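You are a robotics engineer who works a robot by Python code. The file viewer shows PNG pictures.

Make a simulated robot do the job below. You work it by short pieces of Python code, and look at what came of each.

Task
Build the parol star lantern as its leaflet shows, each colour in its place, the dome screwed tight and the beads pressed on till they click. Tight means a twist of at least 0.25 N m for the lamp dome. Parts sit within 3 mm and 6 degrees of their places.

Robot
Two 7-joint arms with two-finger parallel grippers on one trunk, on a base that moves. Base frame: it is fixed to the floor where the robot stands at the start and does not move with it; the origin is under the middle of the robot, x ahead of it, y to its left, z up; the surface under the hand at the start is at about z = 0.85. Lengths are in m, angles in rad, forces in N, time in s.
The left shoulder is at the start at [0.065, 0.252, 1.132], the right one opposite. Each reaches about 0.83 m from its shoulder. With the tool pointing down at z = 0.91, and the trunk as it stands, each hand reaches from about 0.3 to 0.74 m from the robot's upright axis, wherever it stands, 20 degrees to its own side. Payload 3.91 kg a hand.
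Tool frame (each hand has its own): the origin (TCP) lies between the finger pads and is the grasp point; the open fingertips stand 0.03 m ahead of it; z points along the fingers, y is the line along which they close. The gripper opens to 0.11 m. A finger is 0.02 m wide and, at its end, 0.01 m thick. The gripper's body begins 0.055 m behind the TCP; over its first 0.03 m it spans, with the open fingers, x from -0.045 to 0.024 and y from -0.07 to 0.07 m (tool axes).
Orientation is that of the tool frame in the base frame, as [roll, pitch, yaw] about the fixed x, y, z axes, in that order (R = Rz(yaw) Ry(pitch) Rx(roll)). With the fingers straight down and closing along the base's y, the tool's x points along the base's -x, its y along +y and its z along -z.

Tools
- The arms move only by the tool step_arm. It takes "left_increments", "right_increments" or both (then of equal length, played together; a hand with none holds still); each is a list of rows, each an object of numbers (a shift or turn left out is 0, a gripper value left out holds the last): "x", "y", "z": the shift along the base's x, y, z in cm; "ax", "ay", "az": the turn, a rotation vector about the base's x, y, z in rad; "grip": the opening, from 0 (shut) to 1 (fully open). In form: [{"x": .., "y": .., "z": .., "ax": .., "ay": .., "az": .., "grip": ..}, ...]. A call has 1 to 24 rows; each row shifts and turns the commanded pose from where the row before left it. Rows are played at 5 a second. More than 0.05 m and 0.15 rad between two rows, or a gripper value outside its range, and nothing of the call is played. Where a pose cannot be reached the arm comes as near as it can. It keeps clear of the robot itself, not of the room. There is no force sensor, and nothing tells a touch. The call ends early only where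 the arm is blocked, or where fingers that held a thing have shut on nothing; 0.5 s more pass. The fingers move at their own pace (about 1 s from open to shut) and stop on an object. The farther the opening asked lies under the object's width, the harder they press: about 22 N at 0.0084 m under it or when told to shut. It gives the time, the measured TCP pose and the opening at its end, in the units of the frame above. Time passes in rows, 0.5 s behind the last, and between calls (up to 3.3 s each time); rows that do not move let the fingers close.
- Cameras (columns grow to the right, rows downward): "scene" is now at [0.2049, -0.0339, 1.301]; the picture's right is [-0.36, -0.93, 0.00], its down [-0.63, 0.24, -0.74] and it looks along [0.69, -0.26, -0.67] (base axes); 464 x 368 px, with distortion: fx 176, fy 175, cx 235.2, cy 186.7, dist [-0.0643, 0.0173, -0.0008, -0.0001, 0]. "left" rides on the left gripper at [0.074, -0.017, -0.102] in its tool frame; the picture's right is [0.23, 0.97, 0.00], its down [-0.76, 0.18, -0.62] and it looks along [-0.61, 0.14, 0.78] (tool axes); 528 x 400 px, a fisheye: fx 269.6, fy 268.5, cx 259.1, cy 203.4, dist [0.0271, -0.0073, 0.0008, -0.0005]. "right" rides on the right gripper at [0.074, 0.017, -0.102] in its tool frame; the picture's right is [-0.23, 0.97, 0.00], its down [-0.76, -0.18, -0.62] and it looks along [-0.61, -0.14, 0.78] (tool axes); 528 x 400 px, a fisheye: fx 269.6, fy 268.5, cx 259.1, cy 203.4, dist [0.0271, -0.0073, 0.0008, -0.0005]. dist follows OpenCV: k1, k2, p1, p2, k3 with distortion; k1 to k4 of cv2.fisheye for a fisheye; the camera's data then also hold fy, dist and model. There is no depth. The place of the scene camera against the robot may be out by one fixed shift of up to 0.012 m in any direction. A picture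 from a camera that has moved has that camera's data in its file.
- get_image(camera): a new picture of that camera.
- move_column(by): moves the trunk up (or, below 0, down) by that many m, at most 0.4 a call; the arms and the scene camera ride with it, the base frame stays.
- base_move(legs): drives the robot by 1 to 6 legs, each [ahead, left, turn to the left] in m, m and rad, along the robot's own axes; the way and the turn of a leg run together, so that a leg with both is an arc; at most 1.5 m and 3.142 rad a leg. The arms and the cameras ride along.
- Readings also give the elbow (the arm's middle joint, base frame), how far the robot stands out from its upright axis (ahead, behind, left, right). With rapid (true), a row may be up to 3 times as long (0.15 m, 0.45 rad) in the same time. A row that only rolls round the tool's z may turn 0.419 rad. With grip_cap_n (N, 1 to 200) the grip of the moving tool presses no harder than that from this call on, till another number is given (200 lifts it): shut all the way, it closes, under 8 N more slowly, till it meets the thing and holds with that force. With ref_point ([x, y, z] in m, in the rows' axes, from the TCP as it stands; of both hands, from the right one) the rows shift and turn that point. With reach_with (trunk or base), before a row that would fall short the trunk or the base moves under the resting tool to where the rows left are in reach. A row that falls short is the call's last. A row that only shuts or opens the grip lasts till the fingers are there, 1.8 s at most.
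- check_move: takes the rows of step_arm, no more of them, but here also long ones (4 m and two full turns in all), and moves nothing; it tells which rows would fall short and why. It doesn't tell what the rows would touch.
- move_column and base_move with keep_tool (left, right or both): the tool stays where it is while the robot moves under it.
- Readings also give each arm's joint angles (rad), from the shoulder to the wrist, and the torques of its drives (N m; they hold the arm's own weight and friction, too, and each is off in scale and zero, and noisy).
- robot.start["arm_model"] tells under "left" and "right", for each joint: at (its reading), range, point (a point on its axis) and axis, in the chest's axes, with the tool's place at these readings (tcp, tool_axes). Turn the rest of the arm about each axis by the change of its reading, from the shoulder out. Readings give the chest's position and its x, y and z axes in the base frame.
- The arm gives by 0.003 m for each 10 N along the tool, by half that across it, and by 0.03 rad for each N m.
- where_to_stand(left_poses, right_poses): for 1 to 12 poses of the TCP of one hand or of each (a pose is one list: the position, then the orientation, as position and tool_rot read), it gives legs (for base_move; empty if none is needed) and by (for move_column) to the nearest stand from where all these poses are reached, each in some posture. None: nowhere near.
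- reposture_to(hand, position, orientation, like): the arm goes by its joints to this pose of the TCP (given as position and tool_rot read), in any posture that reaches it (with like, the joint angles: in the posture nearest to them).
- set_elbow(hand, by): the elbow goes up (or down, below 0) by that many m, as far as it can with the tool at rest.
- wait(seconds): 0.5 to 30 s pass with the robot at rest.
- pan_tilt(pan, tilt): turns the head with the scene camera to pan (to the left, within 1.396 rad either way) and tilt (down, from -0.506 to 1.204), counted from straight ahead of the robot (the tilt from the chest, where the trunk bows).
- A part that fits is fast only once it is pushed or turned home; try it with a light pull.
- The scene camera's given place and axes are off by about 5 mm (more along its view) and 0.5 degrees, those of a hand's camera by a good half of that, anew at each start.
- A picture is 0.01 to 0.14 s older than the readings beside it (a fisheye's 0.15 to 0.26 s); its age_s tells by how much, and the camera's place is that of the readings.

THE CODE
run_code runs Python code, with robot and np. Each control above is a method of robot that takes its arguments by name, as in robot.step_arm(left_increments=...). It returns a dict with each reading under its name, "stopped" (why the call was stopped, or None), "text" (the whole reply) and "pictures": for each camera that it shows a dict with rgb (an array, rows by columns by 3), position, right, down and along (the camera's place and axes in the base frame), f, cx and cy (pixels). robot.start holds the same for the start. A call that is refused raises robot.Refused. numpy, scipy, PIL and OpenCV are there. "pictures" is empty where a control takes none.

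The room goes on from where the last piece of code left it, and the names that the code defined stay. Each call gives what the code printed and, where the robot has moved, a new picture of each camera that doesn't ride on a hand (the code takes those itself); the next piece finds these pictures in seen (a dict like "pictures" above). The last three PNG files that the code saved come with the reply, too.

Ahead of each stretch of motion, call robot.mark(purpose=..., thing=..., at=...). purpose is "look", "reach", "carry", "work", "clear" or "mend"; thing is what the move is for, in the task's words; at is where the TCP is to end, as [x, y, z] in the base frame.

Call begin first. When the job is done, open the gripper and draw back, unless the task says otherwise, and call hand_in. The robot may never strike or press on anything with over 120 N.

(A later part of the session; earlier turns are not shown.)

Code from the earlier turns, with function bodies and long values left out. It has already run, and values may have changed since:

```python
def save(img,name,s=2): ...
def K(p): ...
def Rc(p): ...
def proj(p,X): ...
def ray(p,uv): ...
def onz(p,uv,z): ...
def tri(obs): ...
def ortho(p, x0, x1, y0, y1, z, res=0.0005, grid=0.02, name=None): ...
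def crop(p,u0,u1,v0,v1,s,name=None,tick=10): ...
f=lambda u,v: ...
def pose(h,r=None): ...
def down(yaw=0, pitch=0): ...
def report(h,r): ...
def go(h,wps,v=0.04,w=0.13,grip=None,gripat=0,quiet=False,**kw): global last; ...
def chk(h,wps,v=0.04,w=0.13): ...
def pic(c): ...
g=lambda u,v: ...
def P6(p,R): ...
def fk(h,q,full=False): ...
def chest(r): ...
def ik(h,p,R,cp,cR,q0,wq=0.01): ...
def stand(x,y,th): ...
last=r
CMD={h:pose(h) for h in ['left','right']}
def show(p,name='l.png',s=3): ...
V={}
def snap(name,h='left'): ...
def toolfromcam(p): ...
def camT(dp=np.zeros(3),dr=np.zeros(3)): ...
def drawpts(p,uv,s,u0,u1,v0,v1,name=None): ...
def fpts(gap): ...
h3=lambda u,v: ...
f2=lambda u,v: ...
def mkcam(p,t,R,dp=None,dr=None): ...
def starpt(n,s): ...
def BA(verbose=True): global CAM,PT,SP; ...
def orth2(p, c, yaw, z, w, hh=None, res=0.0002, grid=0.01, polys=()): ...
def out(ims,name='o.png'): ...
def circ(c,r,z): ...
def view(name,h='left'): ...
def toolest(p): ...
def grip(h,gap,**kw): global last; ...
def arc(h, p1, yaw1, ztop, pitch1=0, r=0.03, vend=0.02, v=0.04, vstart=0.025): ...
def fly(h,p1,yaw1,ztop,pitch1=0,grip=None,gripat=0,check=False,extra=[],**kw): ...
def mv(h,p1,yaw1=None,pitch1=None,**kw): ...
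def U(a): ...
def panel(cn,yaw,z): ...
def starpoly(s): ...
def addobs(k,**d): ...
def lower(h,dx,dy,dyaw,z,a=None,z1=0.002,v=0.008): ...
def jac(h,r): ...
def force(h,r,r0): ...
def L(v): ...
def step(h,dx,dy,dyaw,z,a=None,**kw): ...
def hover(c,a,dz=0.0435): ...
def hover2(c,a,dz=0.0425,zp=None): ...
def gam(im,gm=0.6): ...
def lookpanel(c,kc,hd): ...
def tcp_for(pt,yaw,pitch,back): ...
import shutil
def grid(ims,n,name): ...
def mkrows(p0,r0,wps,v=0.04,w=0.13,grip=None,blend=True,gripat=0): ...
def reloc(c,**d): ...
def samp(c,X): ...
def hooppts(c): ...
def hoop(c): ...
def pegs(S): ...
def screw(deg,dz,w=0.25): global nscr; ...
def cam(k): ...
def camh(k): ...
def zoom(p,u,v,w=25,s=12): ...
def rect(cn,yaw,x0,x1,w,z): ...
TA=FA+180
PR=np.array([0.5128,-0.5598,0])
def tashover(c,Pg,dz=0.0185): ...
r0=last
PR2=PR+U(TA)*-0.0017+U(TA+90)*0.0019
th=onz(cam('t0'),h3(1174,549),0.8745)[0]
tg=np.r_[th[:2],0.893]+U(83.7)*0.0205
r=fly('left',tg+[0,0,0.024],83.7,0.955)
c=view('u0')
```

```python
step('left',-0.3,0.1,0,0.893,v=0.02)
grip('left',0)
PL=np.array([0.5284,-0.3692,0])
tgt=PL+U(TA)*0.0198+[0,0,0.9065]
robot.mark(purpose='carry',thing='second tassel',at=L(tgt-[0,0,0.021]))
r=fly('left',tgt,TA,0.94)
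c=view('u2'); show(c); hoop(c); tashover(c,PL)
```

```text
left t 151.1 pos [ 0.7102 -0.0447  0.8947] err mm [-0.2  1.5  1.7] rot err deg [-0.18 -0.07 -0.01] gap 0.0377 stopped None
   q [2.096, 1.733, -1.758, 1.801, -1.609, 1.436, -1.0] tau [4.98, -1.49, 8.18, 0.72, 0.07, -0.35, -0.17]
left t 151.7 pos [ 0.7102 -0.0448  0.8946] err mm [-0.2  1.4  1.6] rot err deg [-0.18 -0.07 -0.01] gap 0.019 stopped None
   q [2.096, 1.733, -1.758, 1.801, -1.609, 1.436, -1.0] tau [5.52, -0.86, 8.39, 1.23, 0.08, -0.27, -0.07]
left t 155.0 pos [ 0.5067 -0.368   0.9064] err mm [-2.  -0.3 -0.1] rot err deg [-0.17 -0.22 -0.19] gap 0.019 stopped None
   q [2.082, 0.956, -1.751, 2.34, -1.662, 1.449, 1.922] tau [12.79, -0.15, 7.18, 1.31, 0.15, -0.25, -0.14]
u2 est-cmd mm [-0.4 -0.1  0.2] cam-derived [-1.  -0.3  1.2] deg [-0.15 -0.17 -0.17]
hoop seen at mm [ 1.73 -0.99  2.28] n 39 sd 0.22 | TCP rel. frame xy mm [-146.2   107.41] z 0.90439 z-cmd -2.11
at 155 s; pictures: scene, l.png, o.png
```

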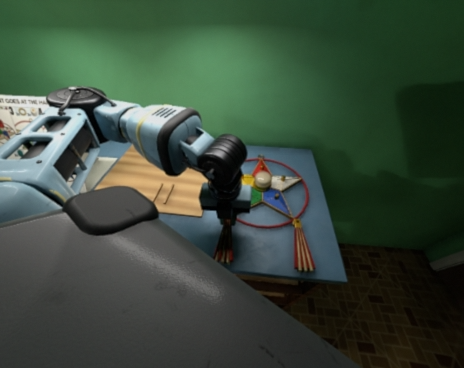

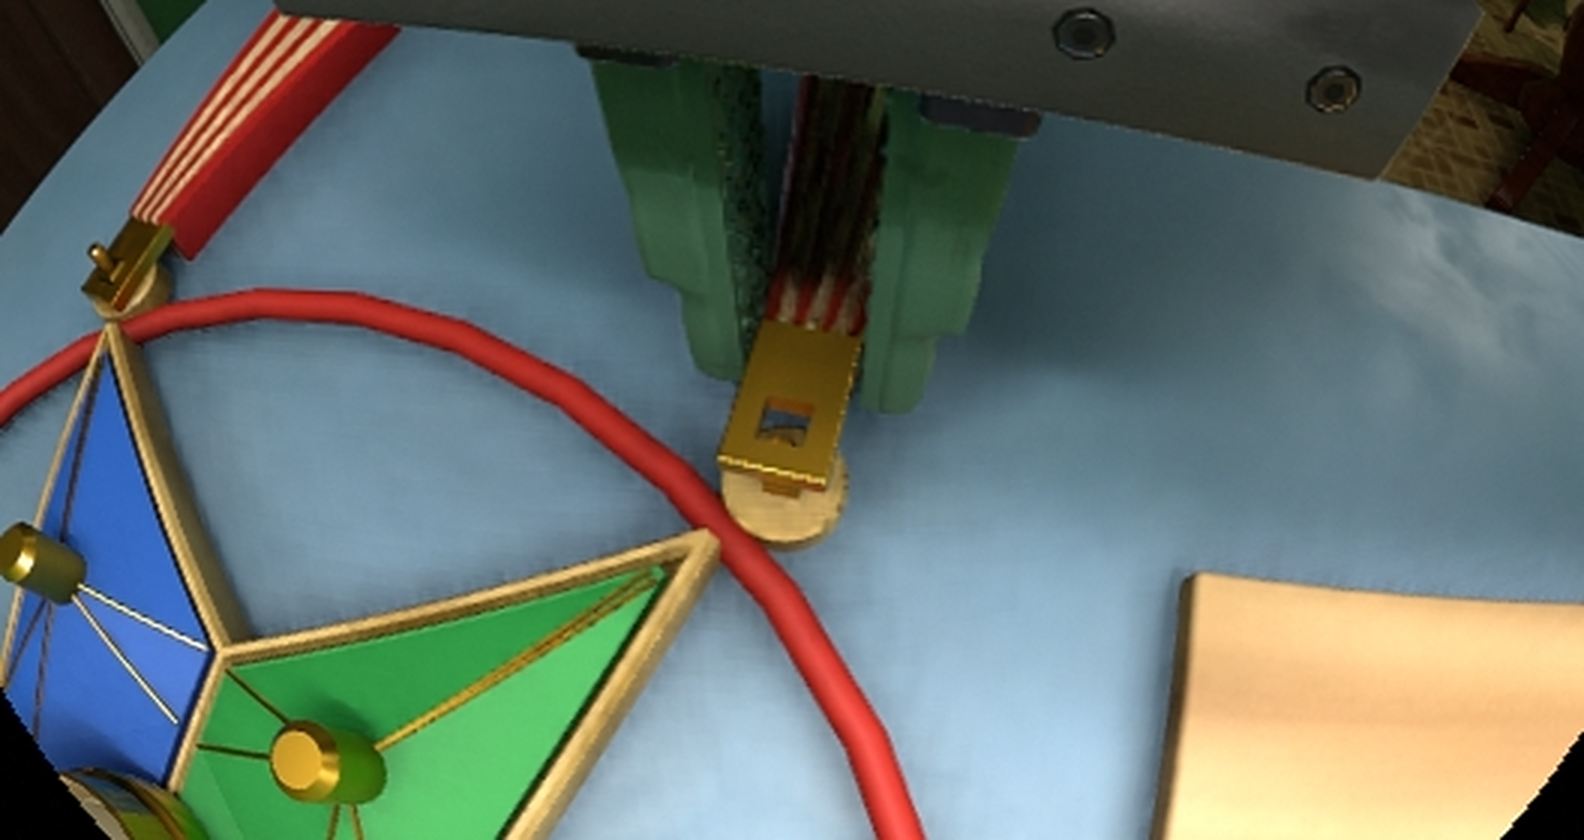

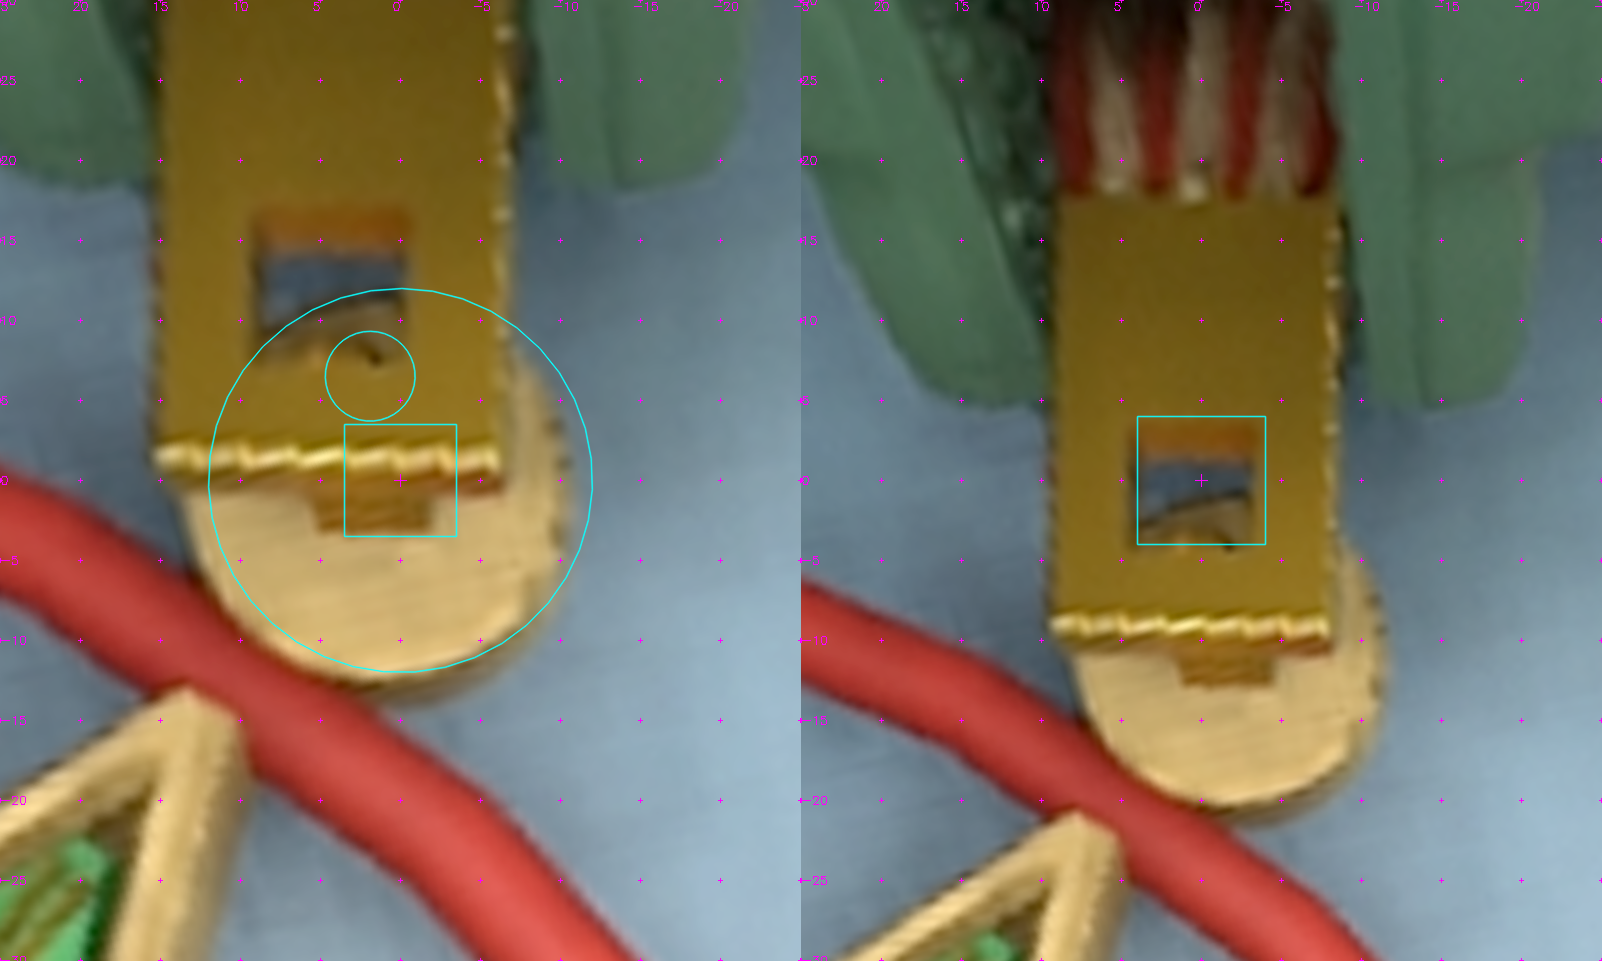

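```python
r0=last
r=lower('left',-0.3,0.9,0.1,0.8915,z1=0.0015); force('left',r,r0)
c=view('u3'); hoop(c); PL2=PL+U(TA)*-0.0004+U(TA+90)*0.0015; tashover(c,PL2)
```

```text
left t 156.5 pos [ 0.5085 -0.3683  0.8914] err mm [-0.4  0.4 -0.1] rot err deg [-0.05 -0.23 -0.35] gap 0.019 stopped None
   q [2.049, 0.949, -1.766, 2.327, -1.703, 1.431, 1.918] tau [12.95, -0.81, 6.92, 1.63, 0.03, -0.25, -0.15]
force by tool N [-0.1 -0.2 -0.4] dtau [ 0.16 -0.66 -0.26  0.32 -0.12  0.   -0.01]
u3 est-cmd mm [-0.2  0.1  0.1] cam-derived [-1.2  0.4  0.8] deg [-0.02 -0.17 -0.32]
hoop seen at mm [-0.21 -2.34 -0.76] n 38 sd 0.22 | TCP rel. frame xy mm [-143.82  108.04] z 0.89237 z-cmd 0.87
at 157 s; pictures: scene, o.png
```

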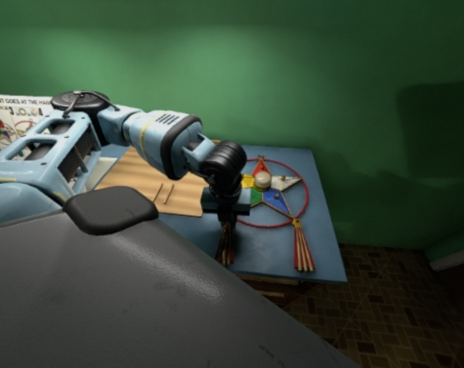

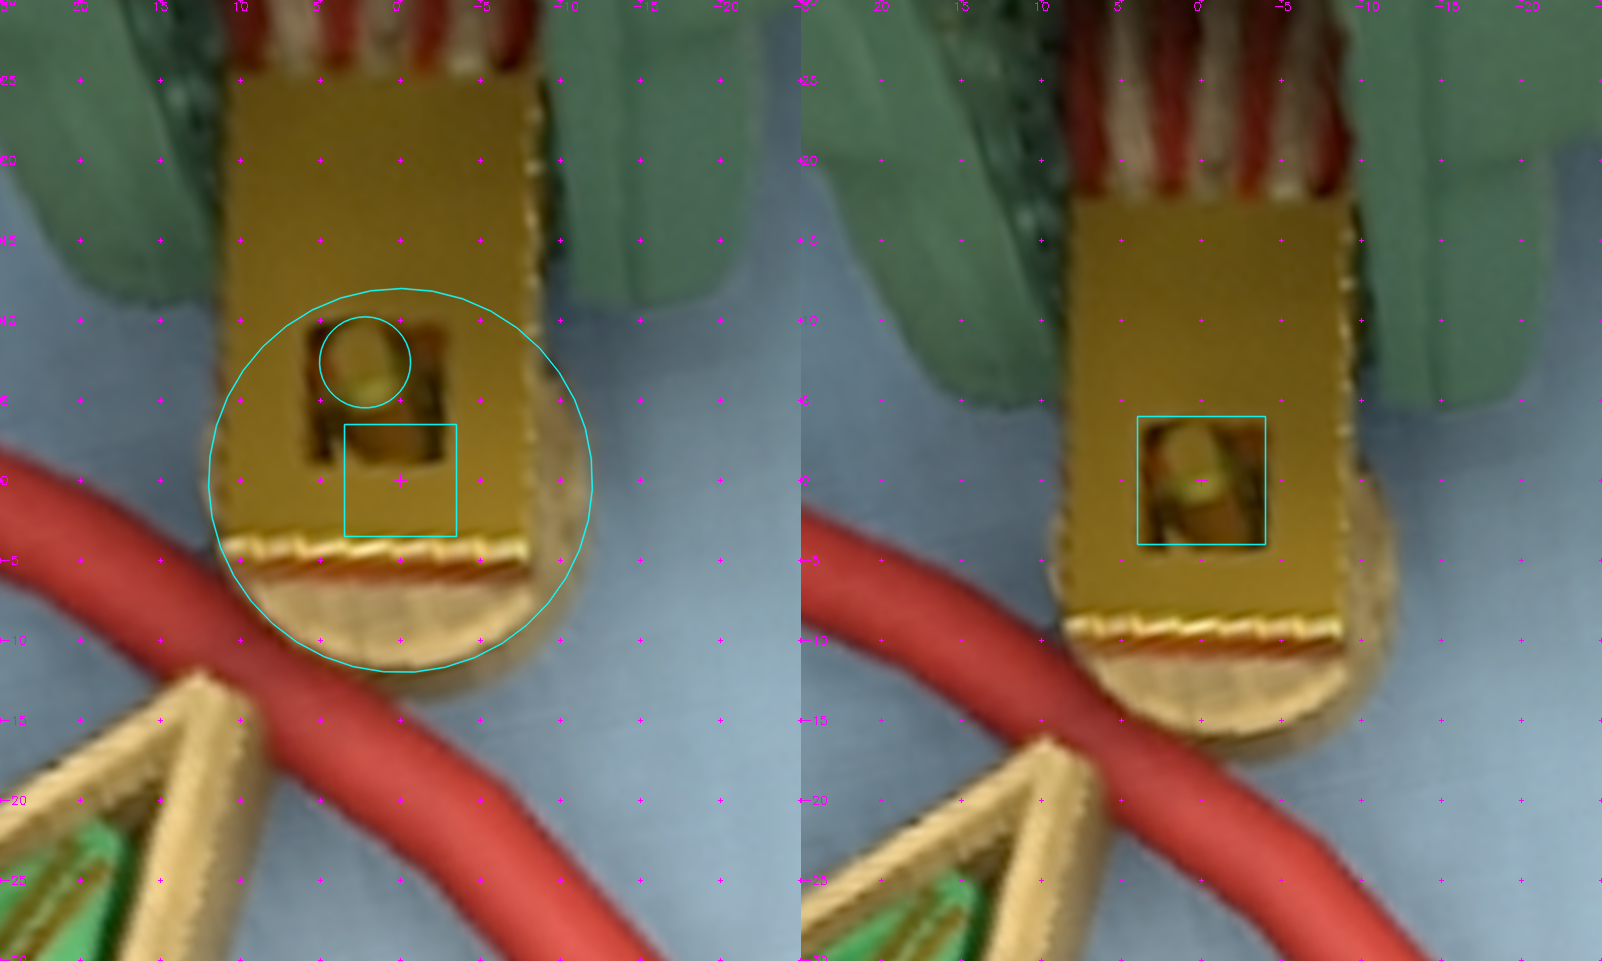

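```python
r=lower('left',0.7,0.6,0.1,0.8847,z1=0.0005,v=0.004); force('left',r,r0)
c=view('u4'); hoop(c); tashover(c,PL2)
def beadpl(b,z0=0.857): return [circ(b,.0065,z0),circ(b,.0085,z0+.009),circ(b,.006,z0+.018)]
grid([orth2(cam(k),PT[n],0,0.857,0.025,res=0.000125,grid=0.005,polys=beadpl(PT[n])) for k,n in [('m0','bead2'),('y0','bead2'),('r2','bead2'),('g3','bead2'),('y0','bead1'),('d0','bead1'),('l2','bead1'),('f0','bead1')]],4,'a.png')
out([gam(zoom(V[k],u,v,16),.8) for k,u,v in [('s13',316,44),('y0',1240,258),('d0',123,322),('m0',687,537)]],'b.png')
```

```text
left t 157.6 pos [ 0.5063 -0.3685  0.8861] err mm [-1.8  0.7  1.4] rot err deg [-0.17 -0.22 -0.45] gap 0.019 stopped None
   q [2.033, 0.948, -1.773, 2.327, -1.723, 1.422, 1.923] tau [13.01, -0.59, 7.12, 1.66, 0.0, -0.31, -0.07]
force by tool N [-0.1 -0.5 -0. ] dtau [ 0.22 -0.44 -0.06  0.35 -0.15 -0.06  0.07]
u4 est-cmd mm [-0.5  0.1  0.4] cam-derived [-1.3 -0.3  1. ] deg [-0.11 -0.16 -0.41]
hoop seen at mm [ 0.27 -2.12  0.28] n 35 sd 0.21 | TCP rel. frame xy mm [-145.29  107.21] z 0.88478 z-cmd 0.08
at 158 s; pictures: scene, o.png, a.png, b.png
```

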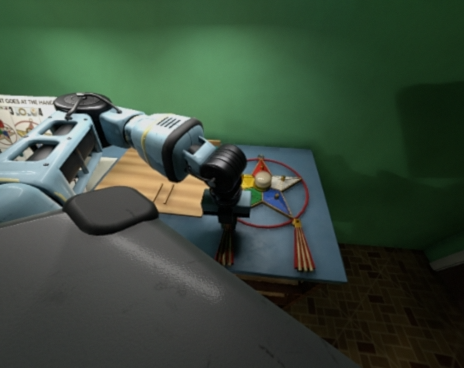

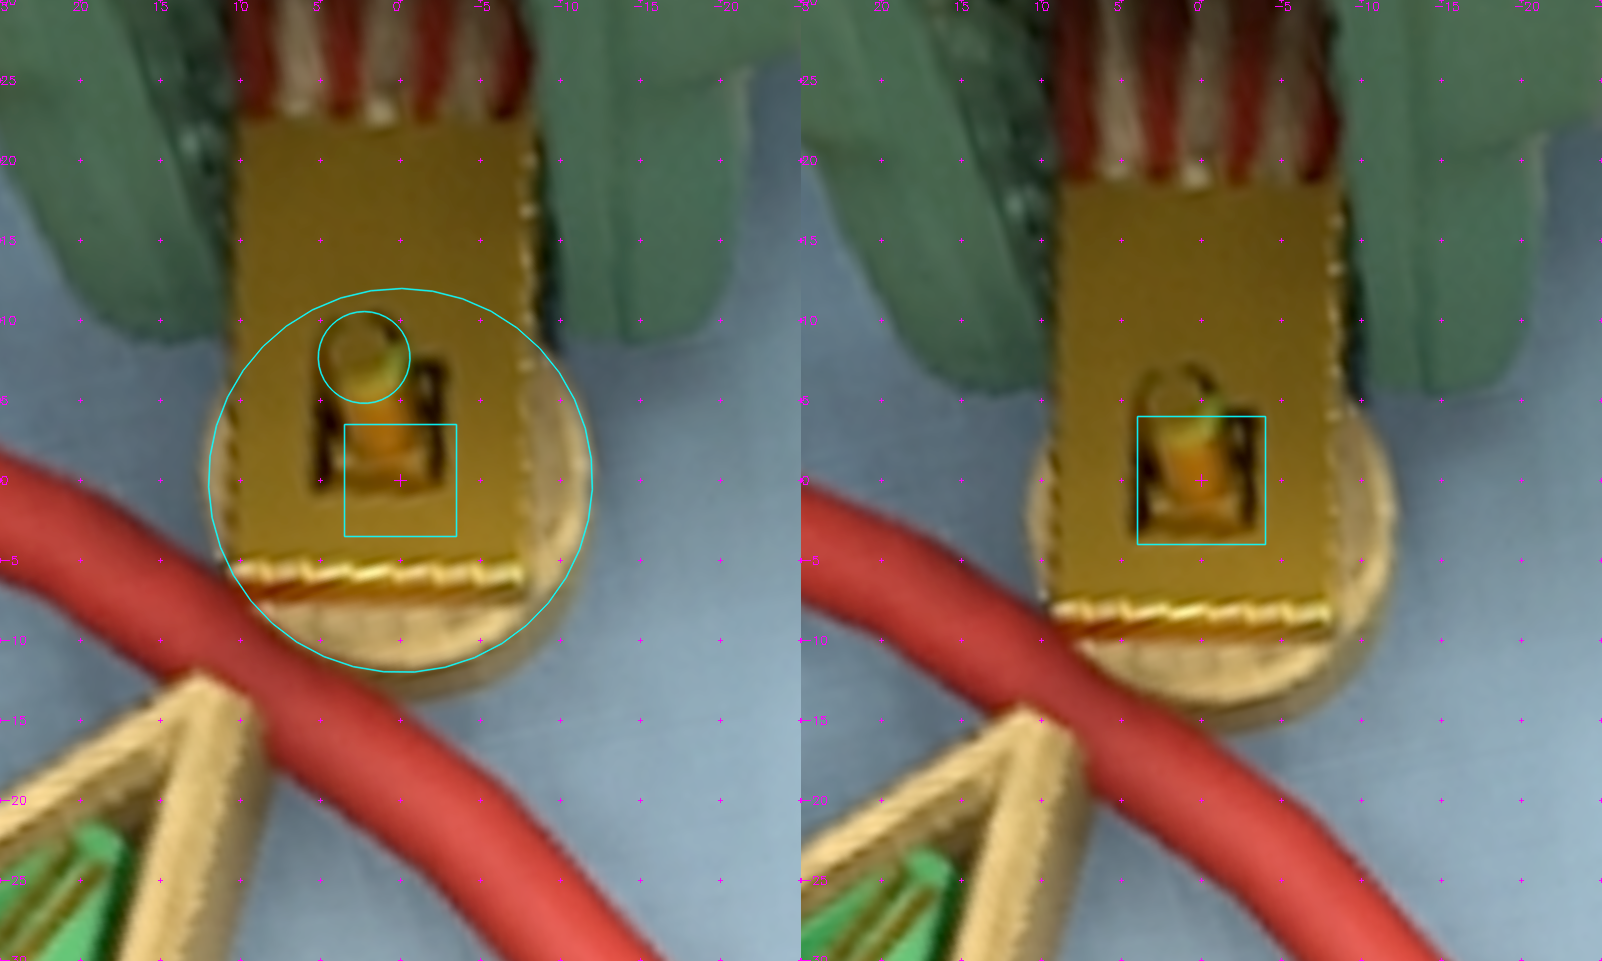

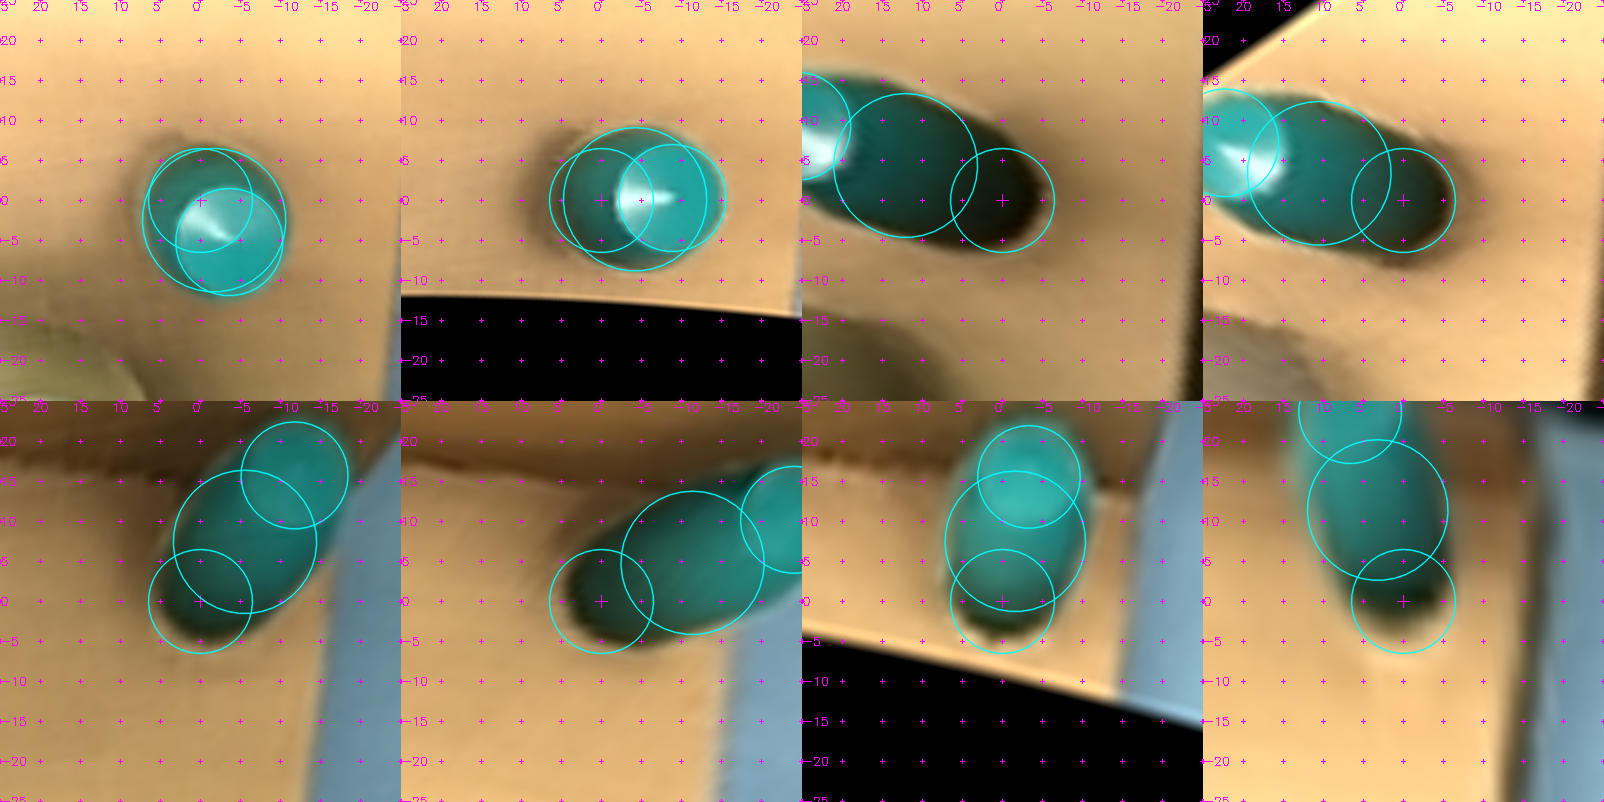

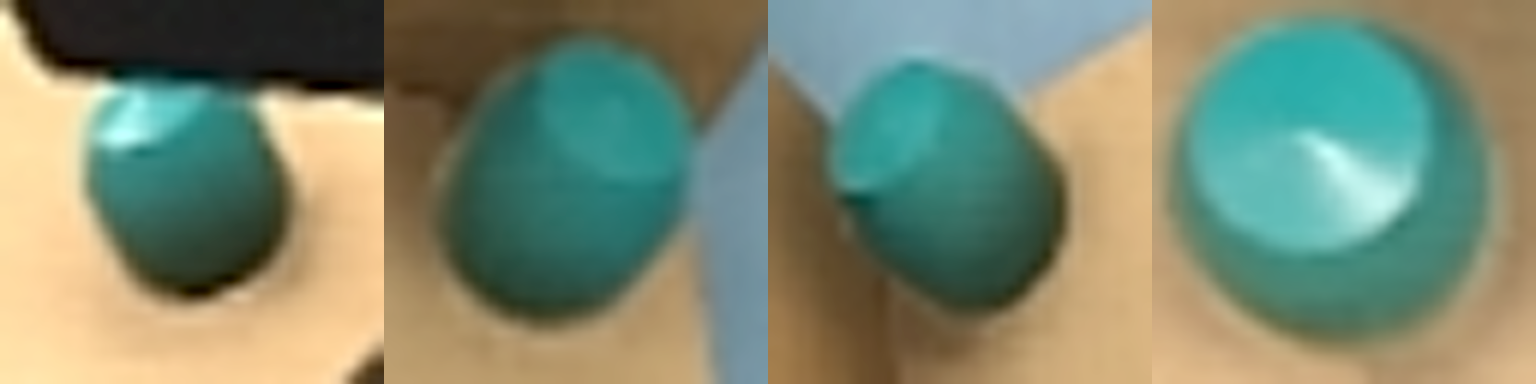

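```python
robot.mark(purpose='clear',thing='second tassel',at=L(CMD['left'][0]+[0,0,0.05]))
grip('left',0.036)
c=view('u5'); hoop(c); tashover(c,PL2); shutil.copy('o.png','a.png')
bc=np.r_[PT['bead2'][:2],0]+[0,-0.0008,0]
robot.mark(purpose='reach',thing='first bead',at=L(bc+[0,0,0.891]))
r=fly('left',bc+[0,0,0.915],TA,0.95)
c=view('e0'); show(c)
out([orth2(c,bc,TA,0.857,0.03,res=0.000075,grid=0.0045,polys=beadpl(bc))])
```

```text
left t 158.2 pos [ 0.5063 -0.3685  0.8861] err mm [-1.8  0.7  1.4] rot err deg [-0.17 -0.22 -0.45] gap 0.0357 stopped None
   q [2.033, 0.948, -1.773, 2.327, -1.723, 1.422, 1.923] tau [12.8, -0.19, 6.88, 1.85, 0.01, -0.2, -0.12]
u5 est-cmd mm [-0.5  0.1  0.4] cam-derived [-1.3 -0.3  1. ] deg [-0.12 -0.16 -0.41]
hoop seen at mm [-0.08 -2.18  0.37] n 33 sd 0.23 | TCP rel. frame xy mm [-144.93  107.27] z 0.8847 z-cmd -0.0
left t 160.7 pos [ 0.7211 -0.2809  0.9157] err mm [-1.7  1.7  0.7] rot err deg [-0.04 -0.11 -0.25] gap 0.0357 stopped None
   q [2.117, 1.175, -1.742, 1.756, -1.564, 1.463, 1.108] tau [13.88, -0.97, 8.39, 1.1, -0.04, -0.33, 0.0]
e0 est-cmd mm [-0.4  0.3  0.4] cam-derived [-1.2  0.2  1.6] deg [-0.02 -0.07 -0.25]
at 161 s; pictures: scene, a.png, l.png, o.png
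```

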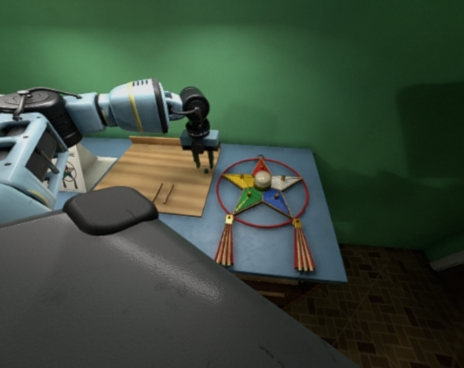

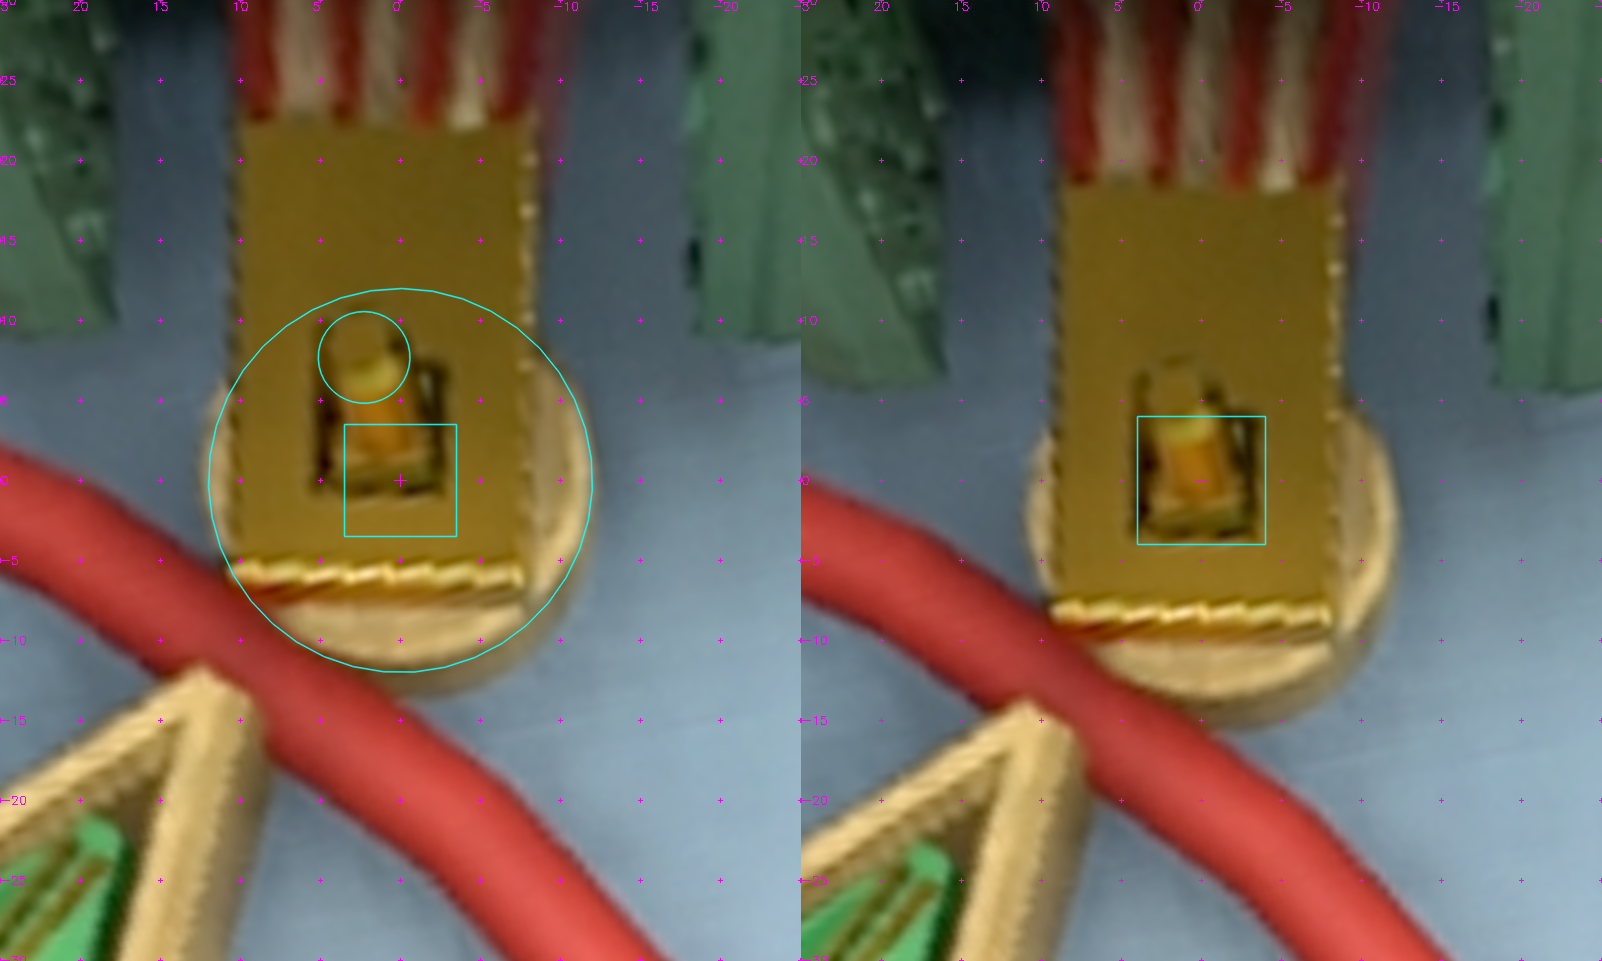

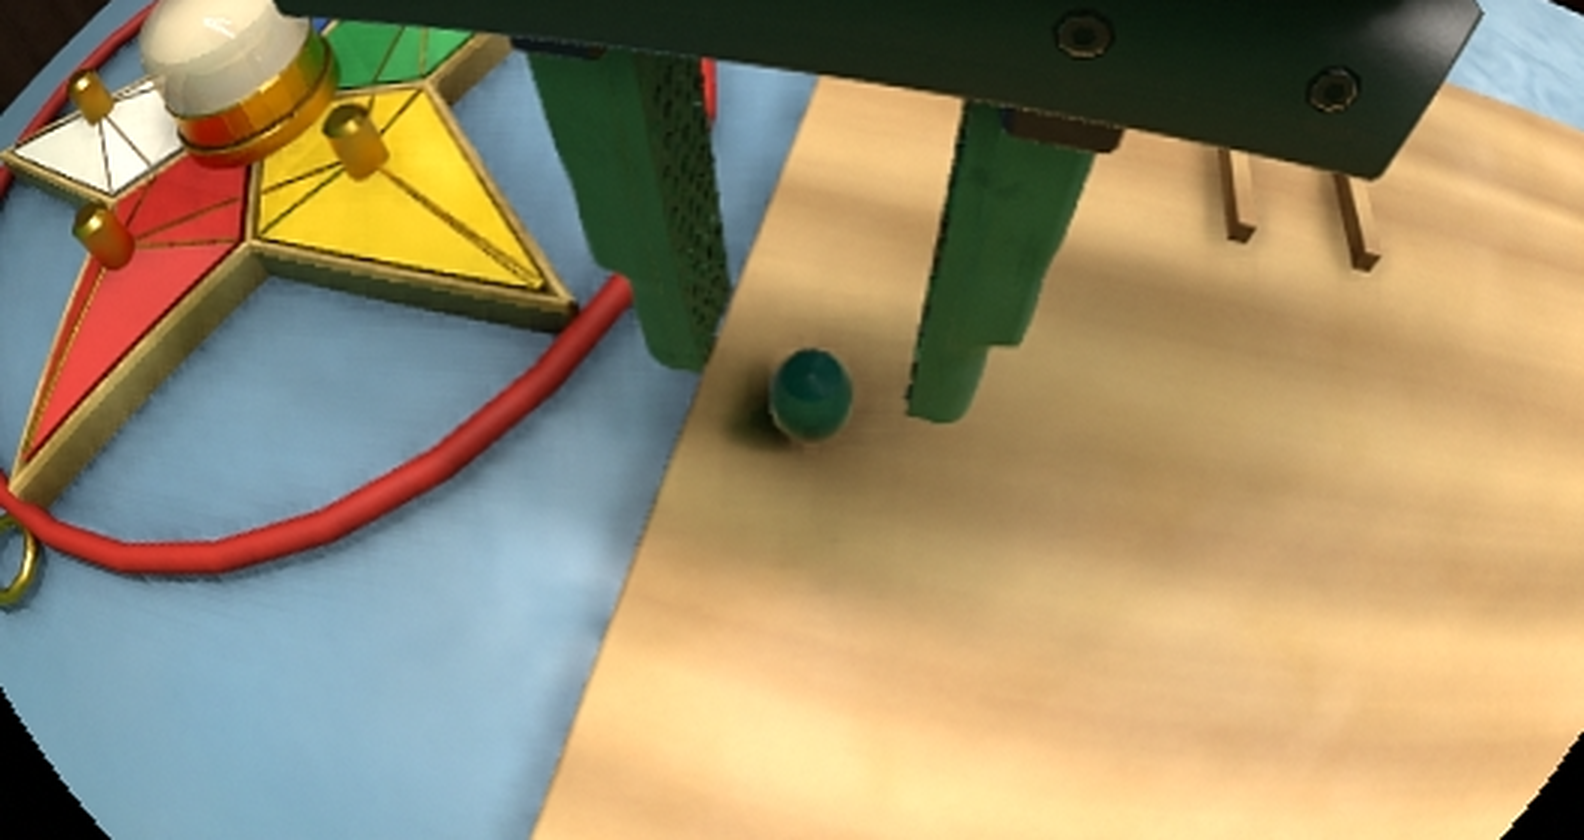

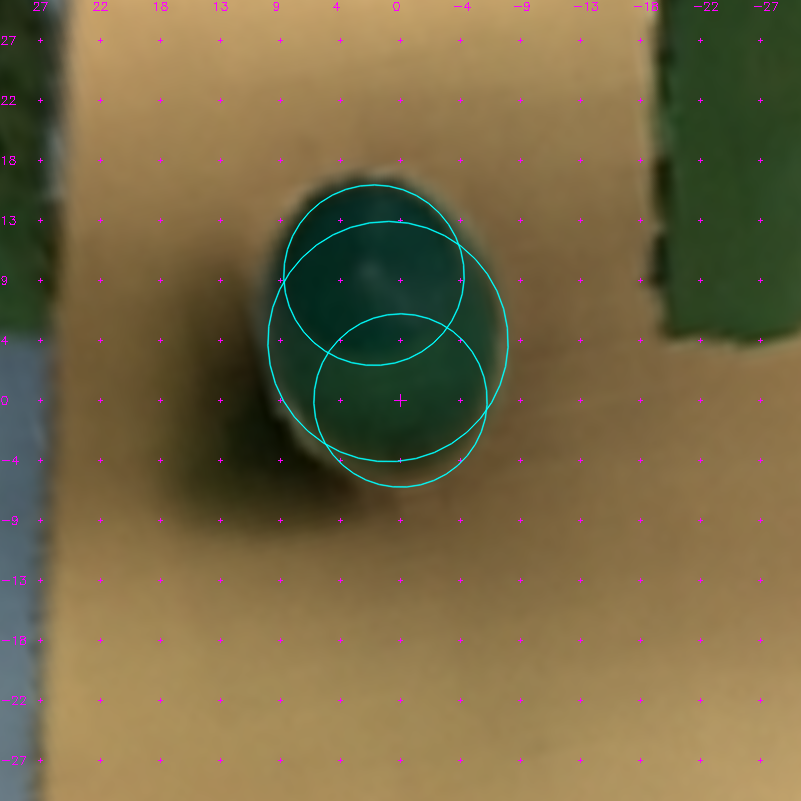

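```python
step('left',0,0.8,0,0.891,v=0.018,grip=0.026)
c0=view('e1')
grip('left',0)
c1=view('e2')
def beadpl(b,z0=0.857): return [circ(b,.0055,z0),circ(b,.0085,z0+.009),circ(b,.006,z0+.018)]
out([gam(orth2(k,k['T'],TA,0.857,0.025,res=0.0000625,grid=0.005,polys=beadpl(k['T'])),.7) for k in (c0,c1)],'a.png')
PLc=PL2+U(TA)*0.0003+U(TA+90)*0.0003+[0.0005,-0.0001,0]
robot.mark(purpose='carry',thing='first bead',at=L(PLc+[0,0,0.9]))
r=fly('left',PLc+[0,0,0.917],TA,0.95)
c=view('e3'); show(c); hoop(c)
def beadhover(c,Pg,dz=0.034,a=None):
    zb=c['T'][2]-dz; a=TA if a is None else a
    out([gam(orth2(c,Pg,a,z,0.025,0.03,res=0.0000625,grid=0.005,polys=pl),.65) for z,pl in [(0.860,[circ(Pg,.012,.86),rect(Pg,TA,-.004,.004,.004,.8662),rect(Pg,TA,-.009,.0185,.009,.8662)]),(zb,beadpl(Pg,zb))]])
beadhover(c,PL2)
```

```text
left t 161.7 pos [ 0.7222 -0.2826  0.8921] err mm [-0.6  0.8  1.1] rot err deg [-0.04 -0.11 -0.25] gap 0.0257 stopped None
   q [2.07, 1.166, -1.752, 1.745, -1.592, 1.412, 1.112] tau [14.08, -0.26, 8.35, 1.14, -0.05, -0.24, -0.03]
e1 est-cmd mm [-0.2  0.2  0.2] cam-derived [-1.1  0.3 -0. ] deg [-0.05 -0.1  -0.23]
left t 162.3 pos [ 0.7221 -0.2825  0.8921] err mm [-0.7  0.9  1.1] rot err deg [-0.05 -0.23 -0.25] gap 0.0157 stopped None
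   q [2.07, 1.168, -1.752, 1.745, -1.592, 1.41, 1.112] tau [13.54, -0.69, 8.27, 0.83, 0.0, -0.23, -0.06]
e2 est-cmd mm [-0.3  0.2  0.2] cam-derived [-1.1  0.3  0. ] deg [-0.06 -0.16 -0.23]
left t 164.6 pos [ 0.5278 -0.3726  0.917 ] err mm [-1.1 -1.5  0. ] rot err deg [-0.04 -0.11 -0.25] gap 0.0157 stopped None
   q [2.108, 0.965, -1.735, 2.281, -1.616, 1.464, 1.847] tau [13.07, -0.43, 7.28, 1.35, 0.0, -0.26, -0.11]
e3 est-cmd mm [-0.4 -0.4  0.3] cam-derived [-1.6 -1.   2. ] deg [-0.06 -0.1  -0.25]
hoop seen at mm [-0.32 -1.22 -0.36] n 47 sd 0.23 | TCP rel. frame xy mm [-123.9  104. ] z 0.91765 z-cmd 0.65
at 165 s; pictures: scene, a.png, l.png, o.png
```

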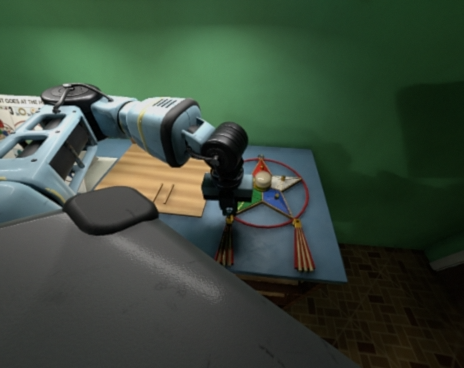

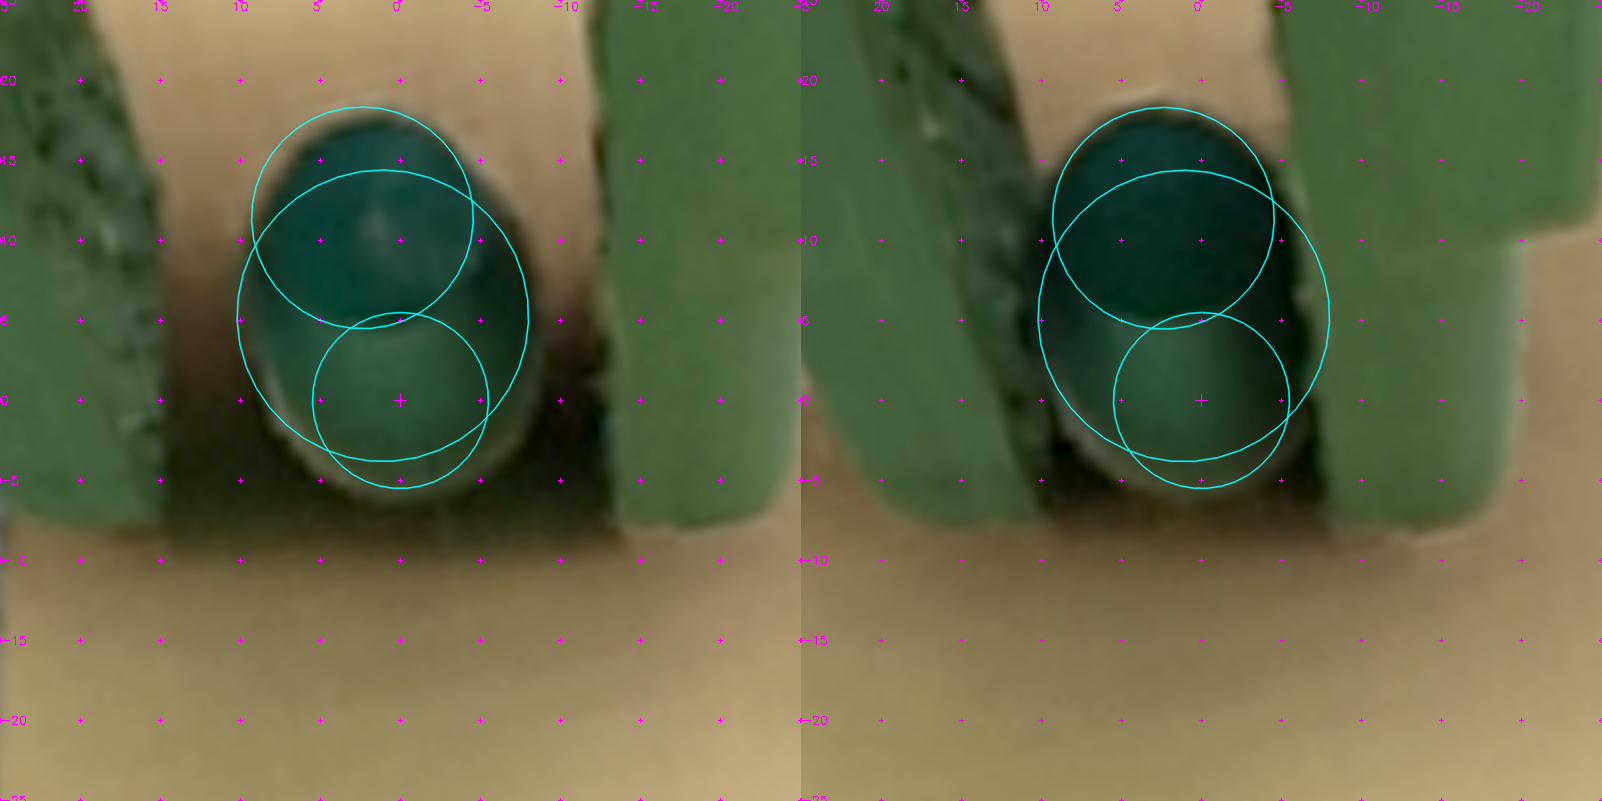

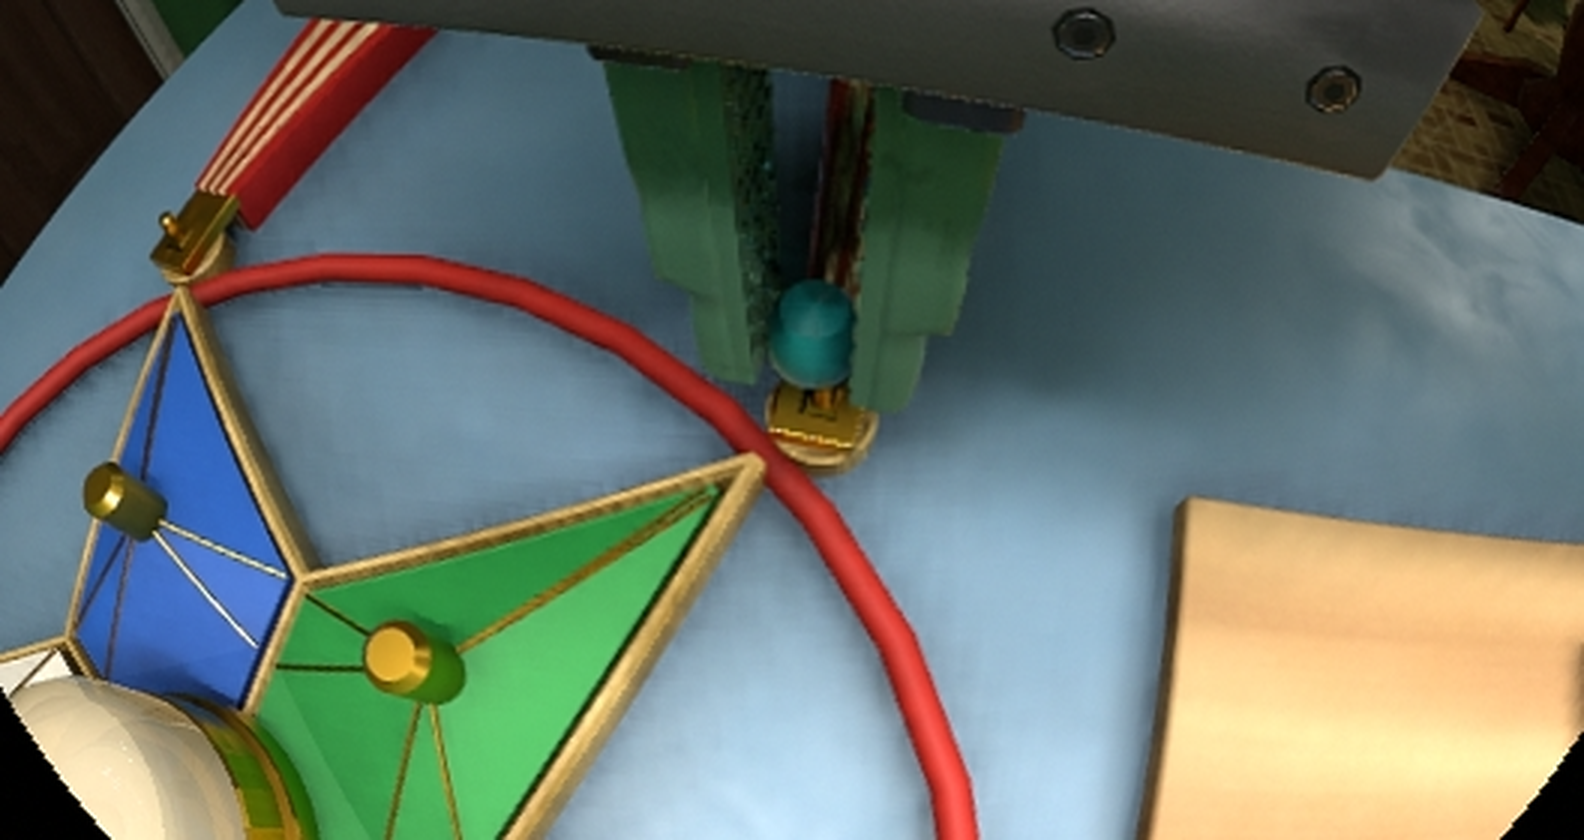

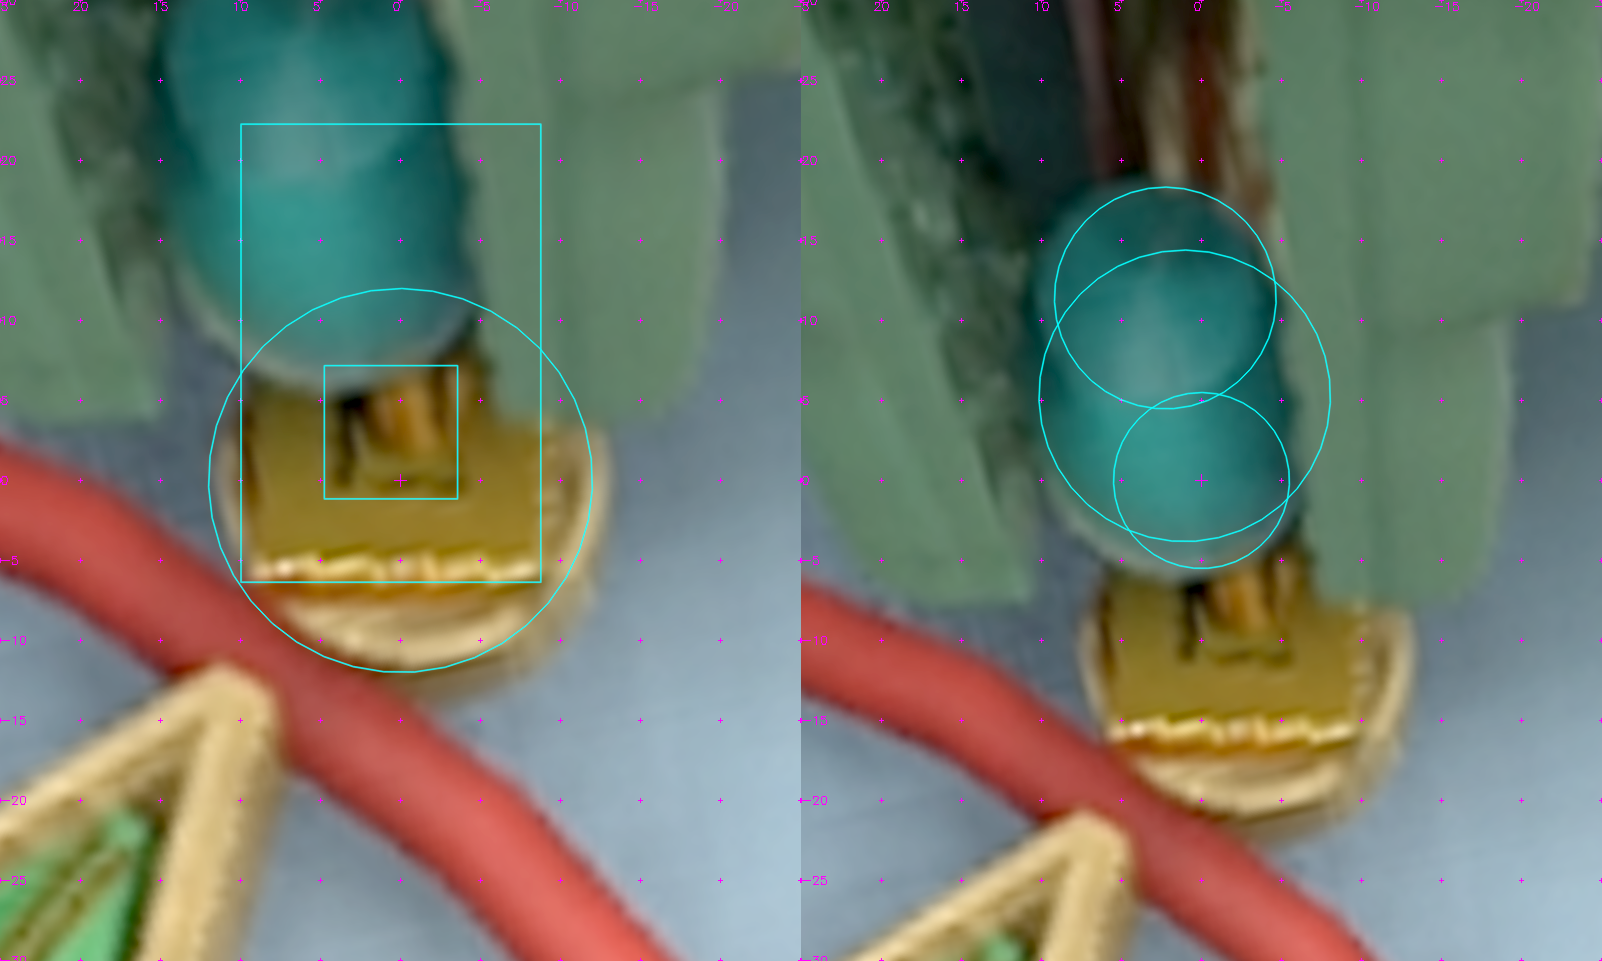

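```python
r0=last
r=lower('left',0.2,-1.8,0,0.907,z1=0.002,v=0.005); force('left',r,r0)
c=view('e4'); hoop(c); PL3=PL2+U(TA)*0.0004-U(TA+90)*0.0007; beadhover(c,PL3)
```

```text
left t 165.8 pos [ 0.5271 -0.3685  0.9092] err mm [-1.7  0.8  2.2] rot err deg [-0.16 -0.1  -0.25] gap 0.0157 stopped None
   q [2.087, 0.972, -1.745, 2.281, -1.646, 1.449, 1.843] tau [12.53, -0.86, 6.73, 1.17, -0.01, -0.09, -0.06]
force by tool N [ 0.3  0.5 -1.6] dtau [-0.54 -0.43 -0.55 -0.18 -0.01  0.17  0.05]
e4 est-cmd mm [-0.3  0.2  0.6] cam-derived [-0.2  0.6  1.9] deg [-0.09 -0.08 -0.23]
hoop seen at mm [-0.34 -1.57 -0.25] n 46 sd 0.22 | TCP rel. frame xy mm [-123.83  106.74] z 0.90786 z-cmd 0.86
at 166 s; pictures: scene, o.png
```

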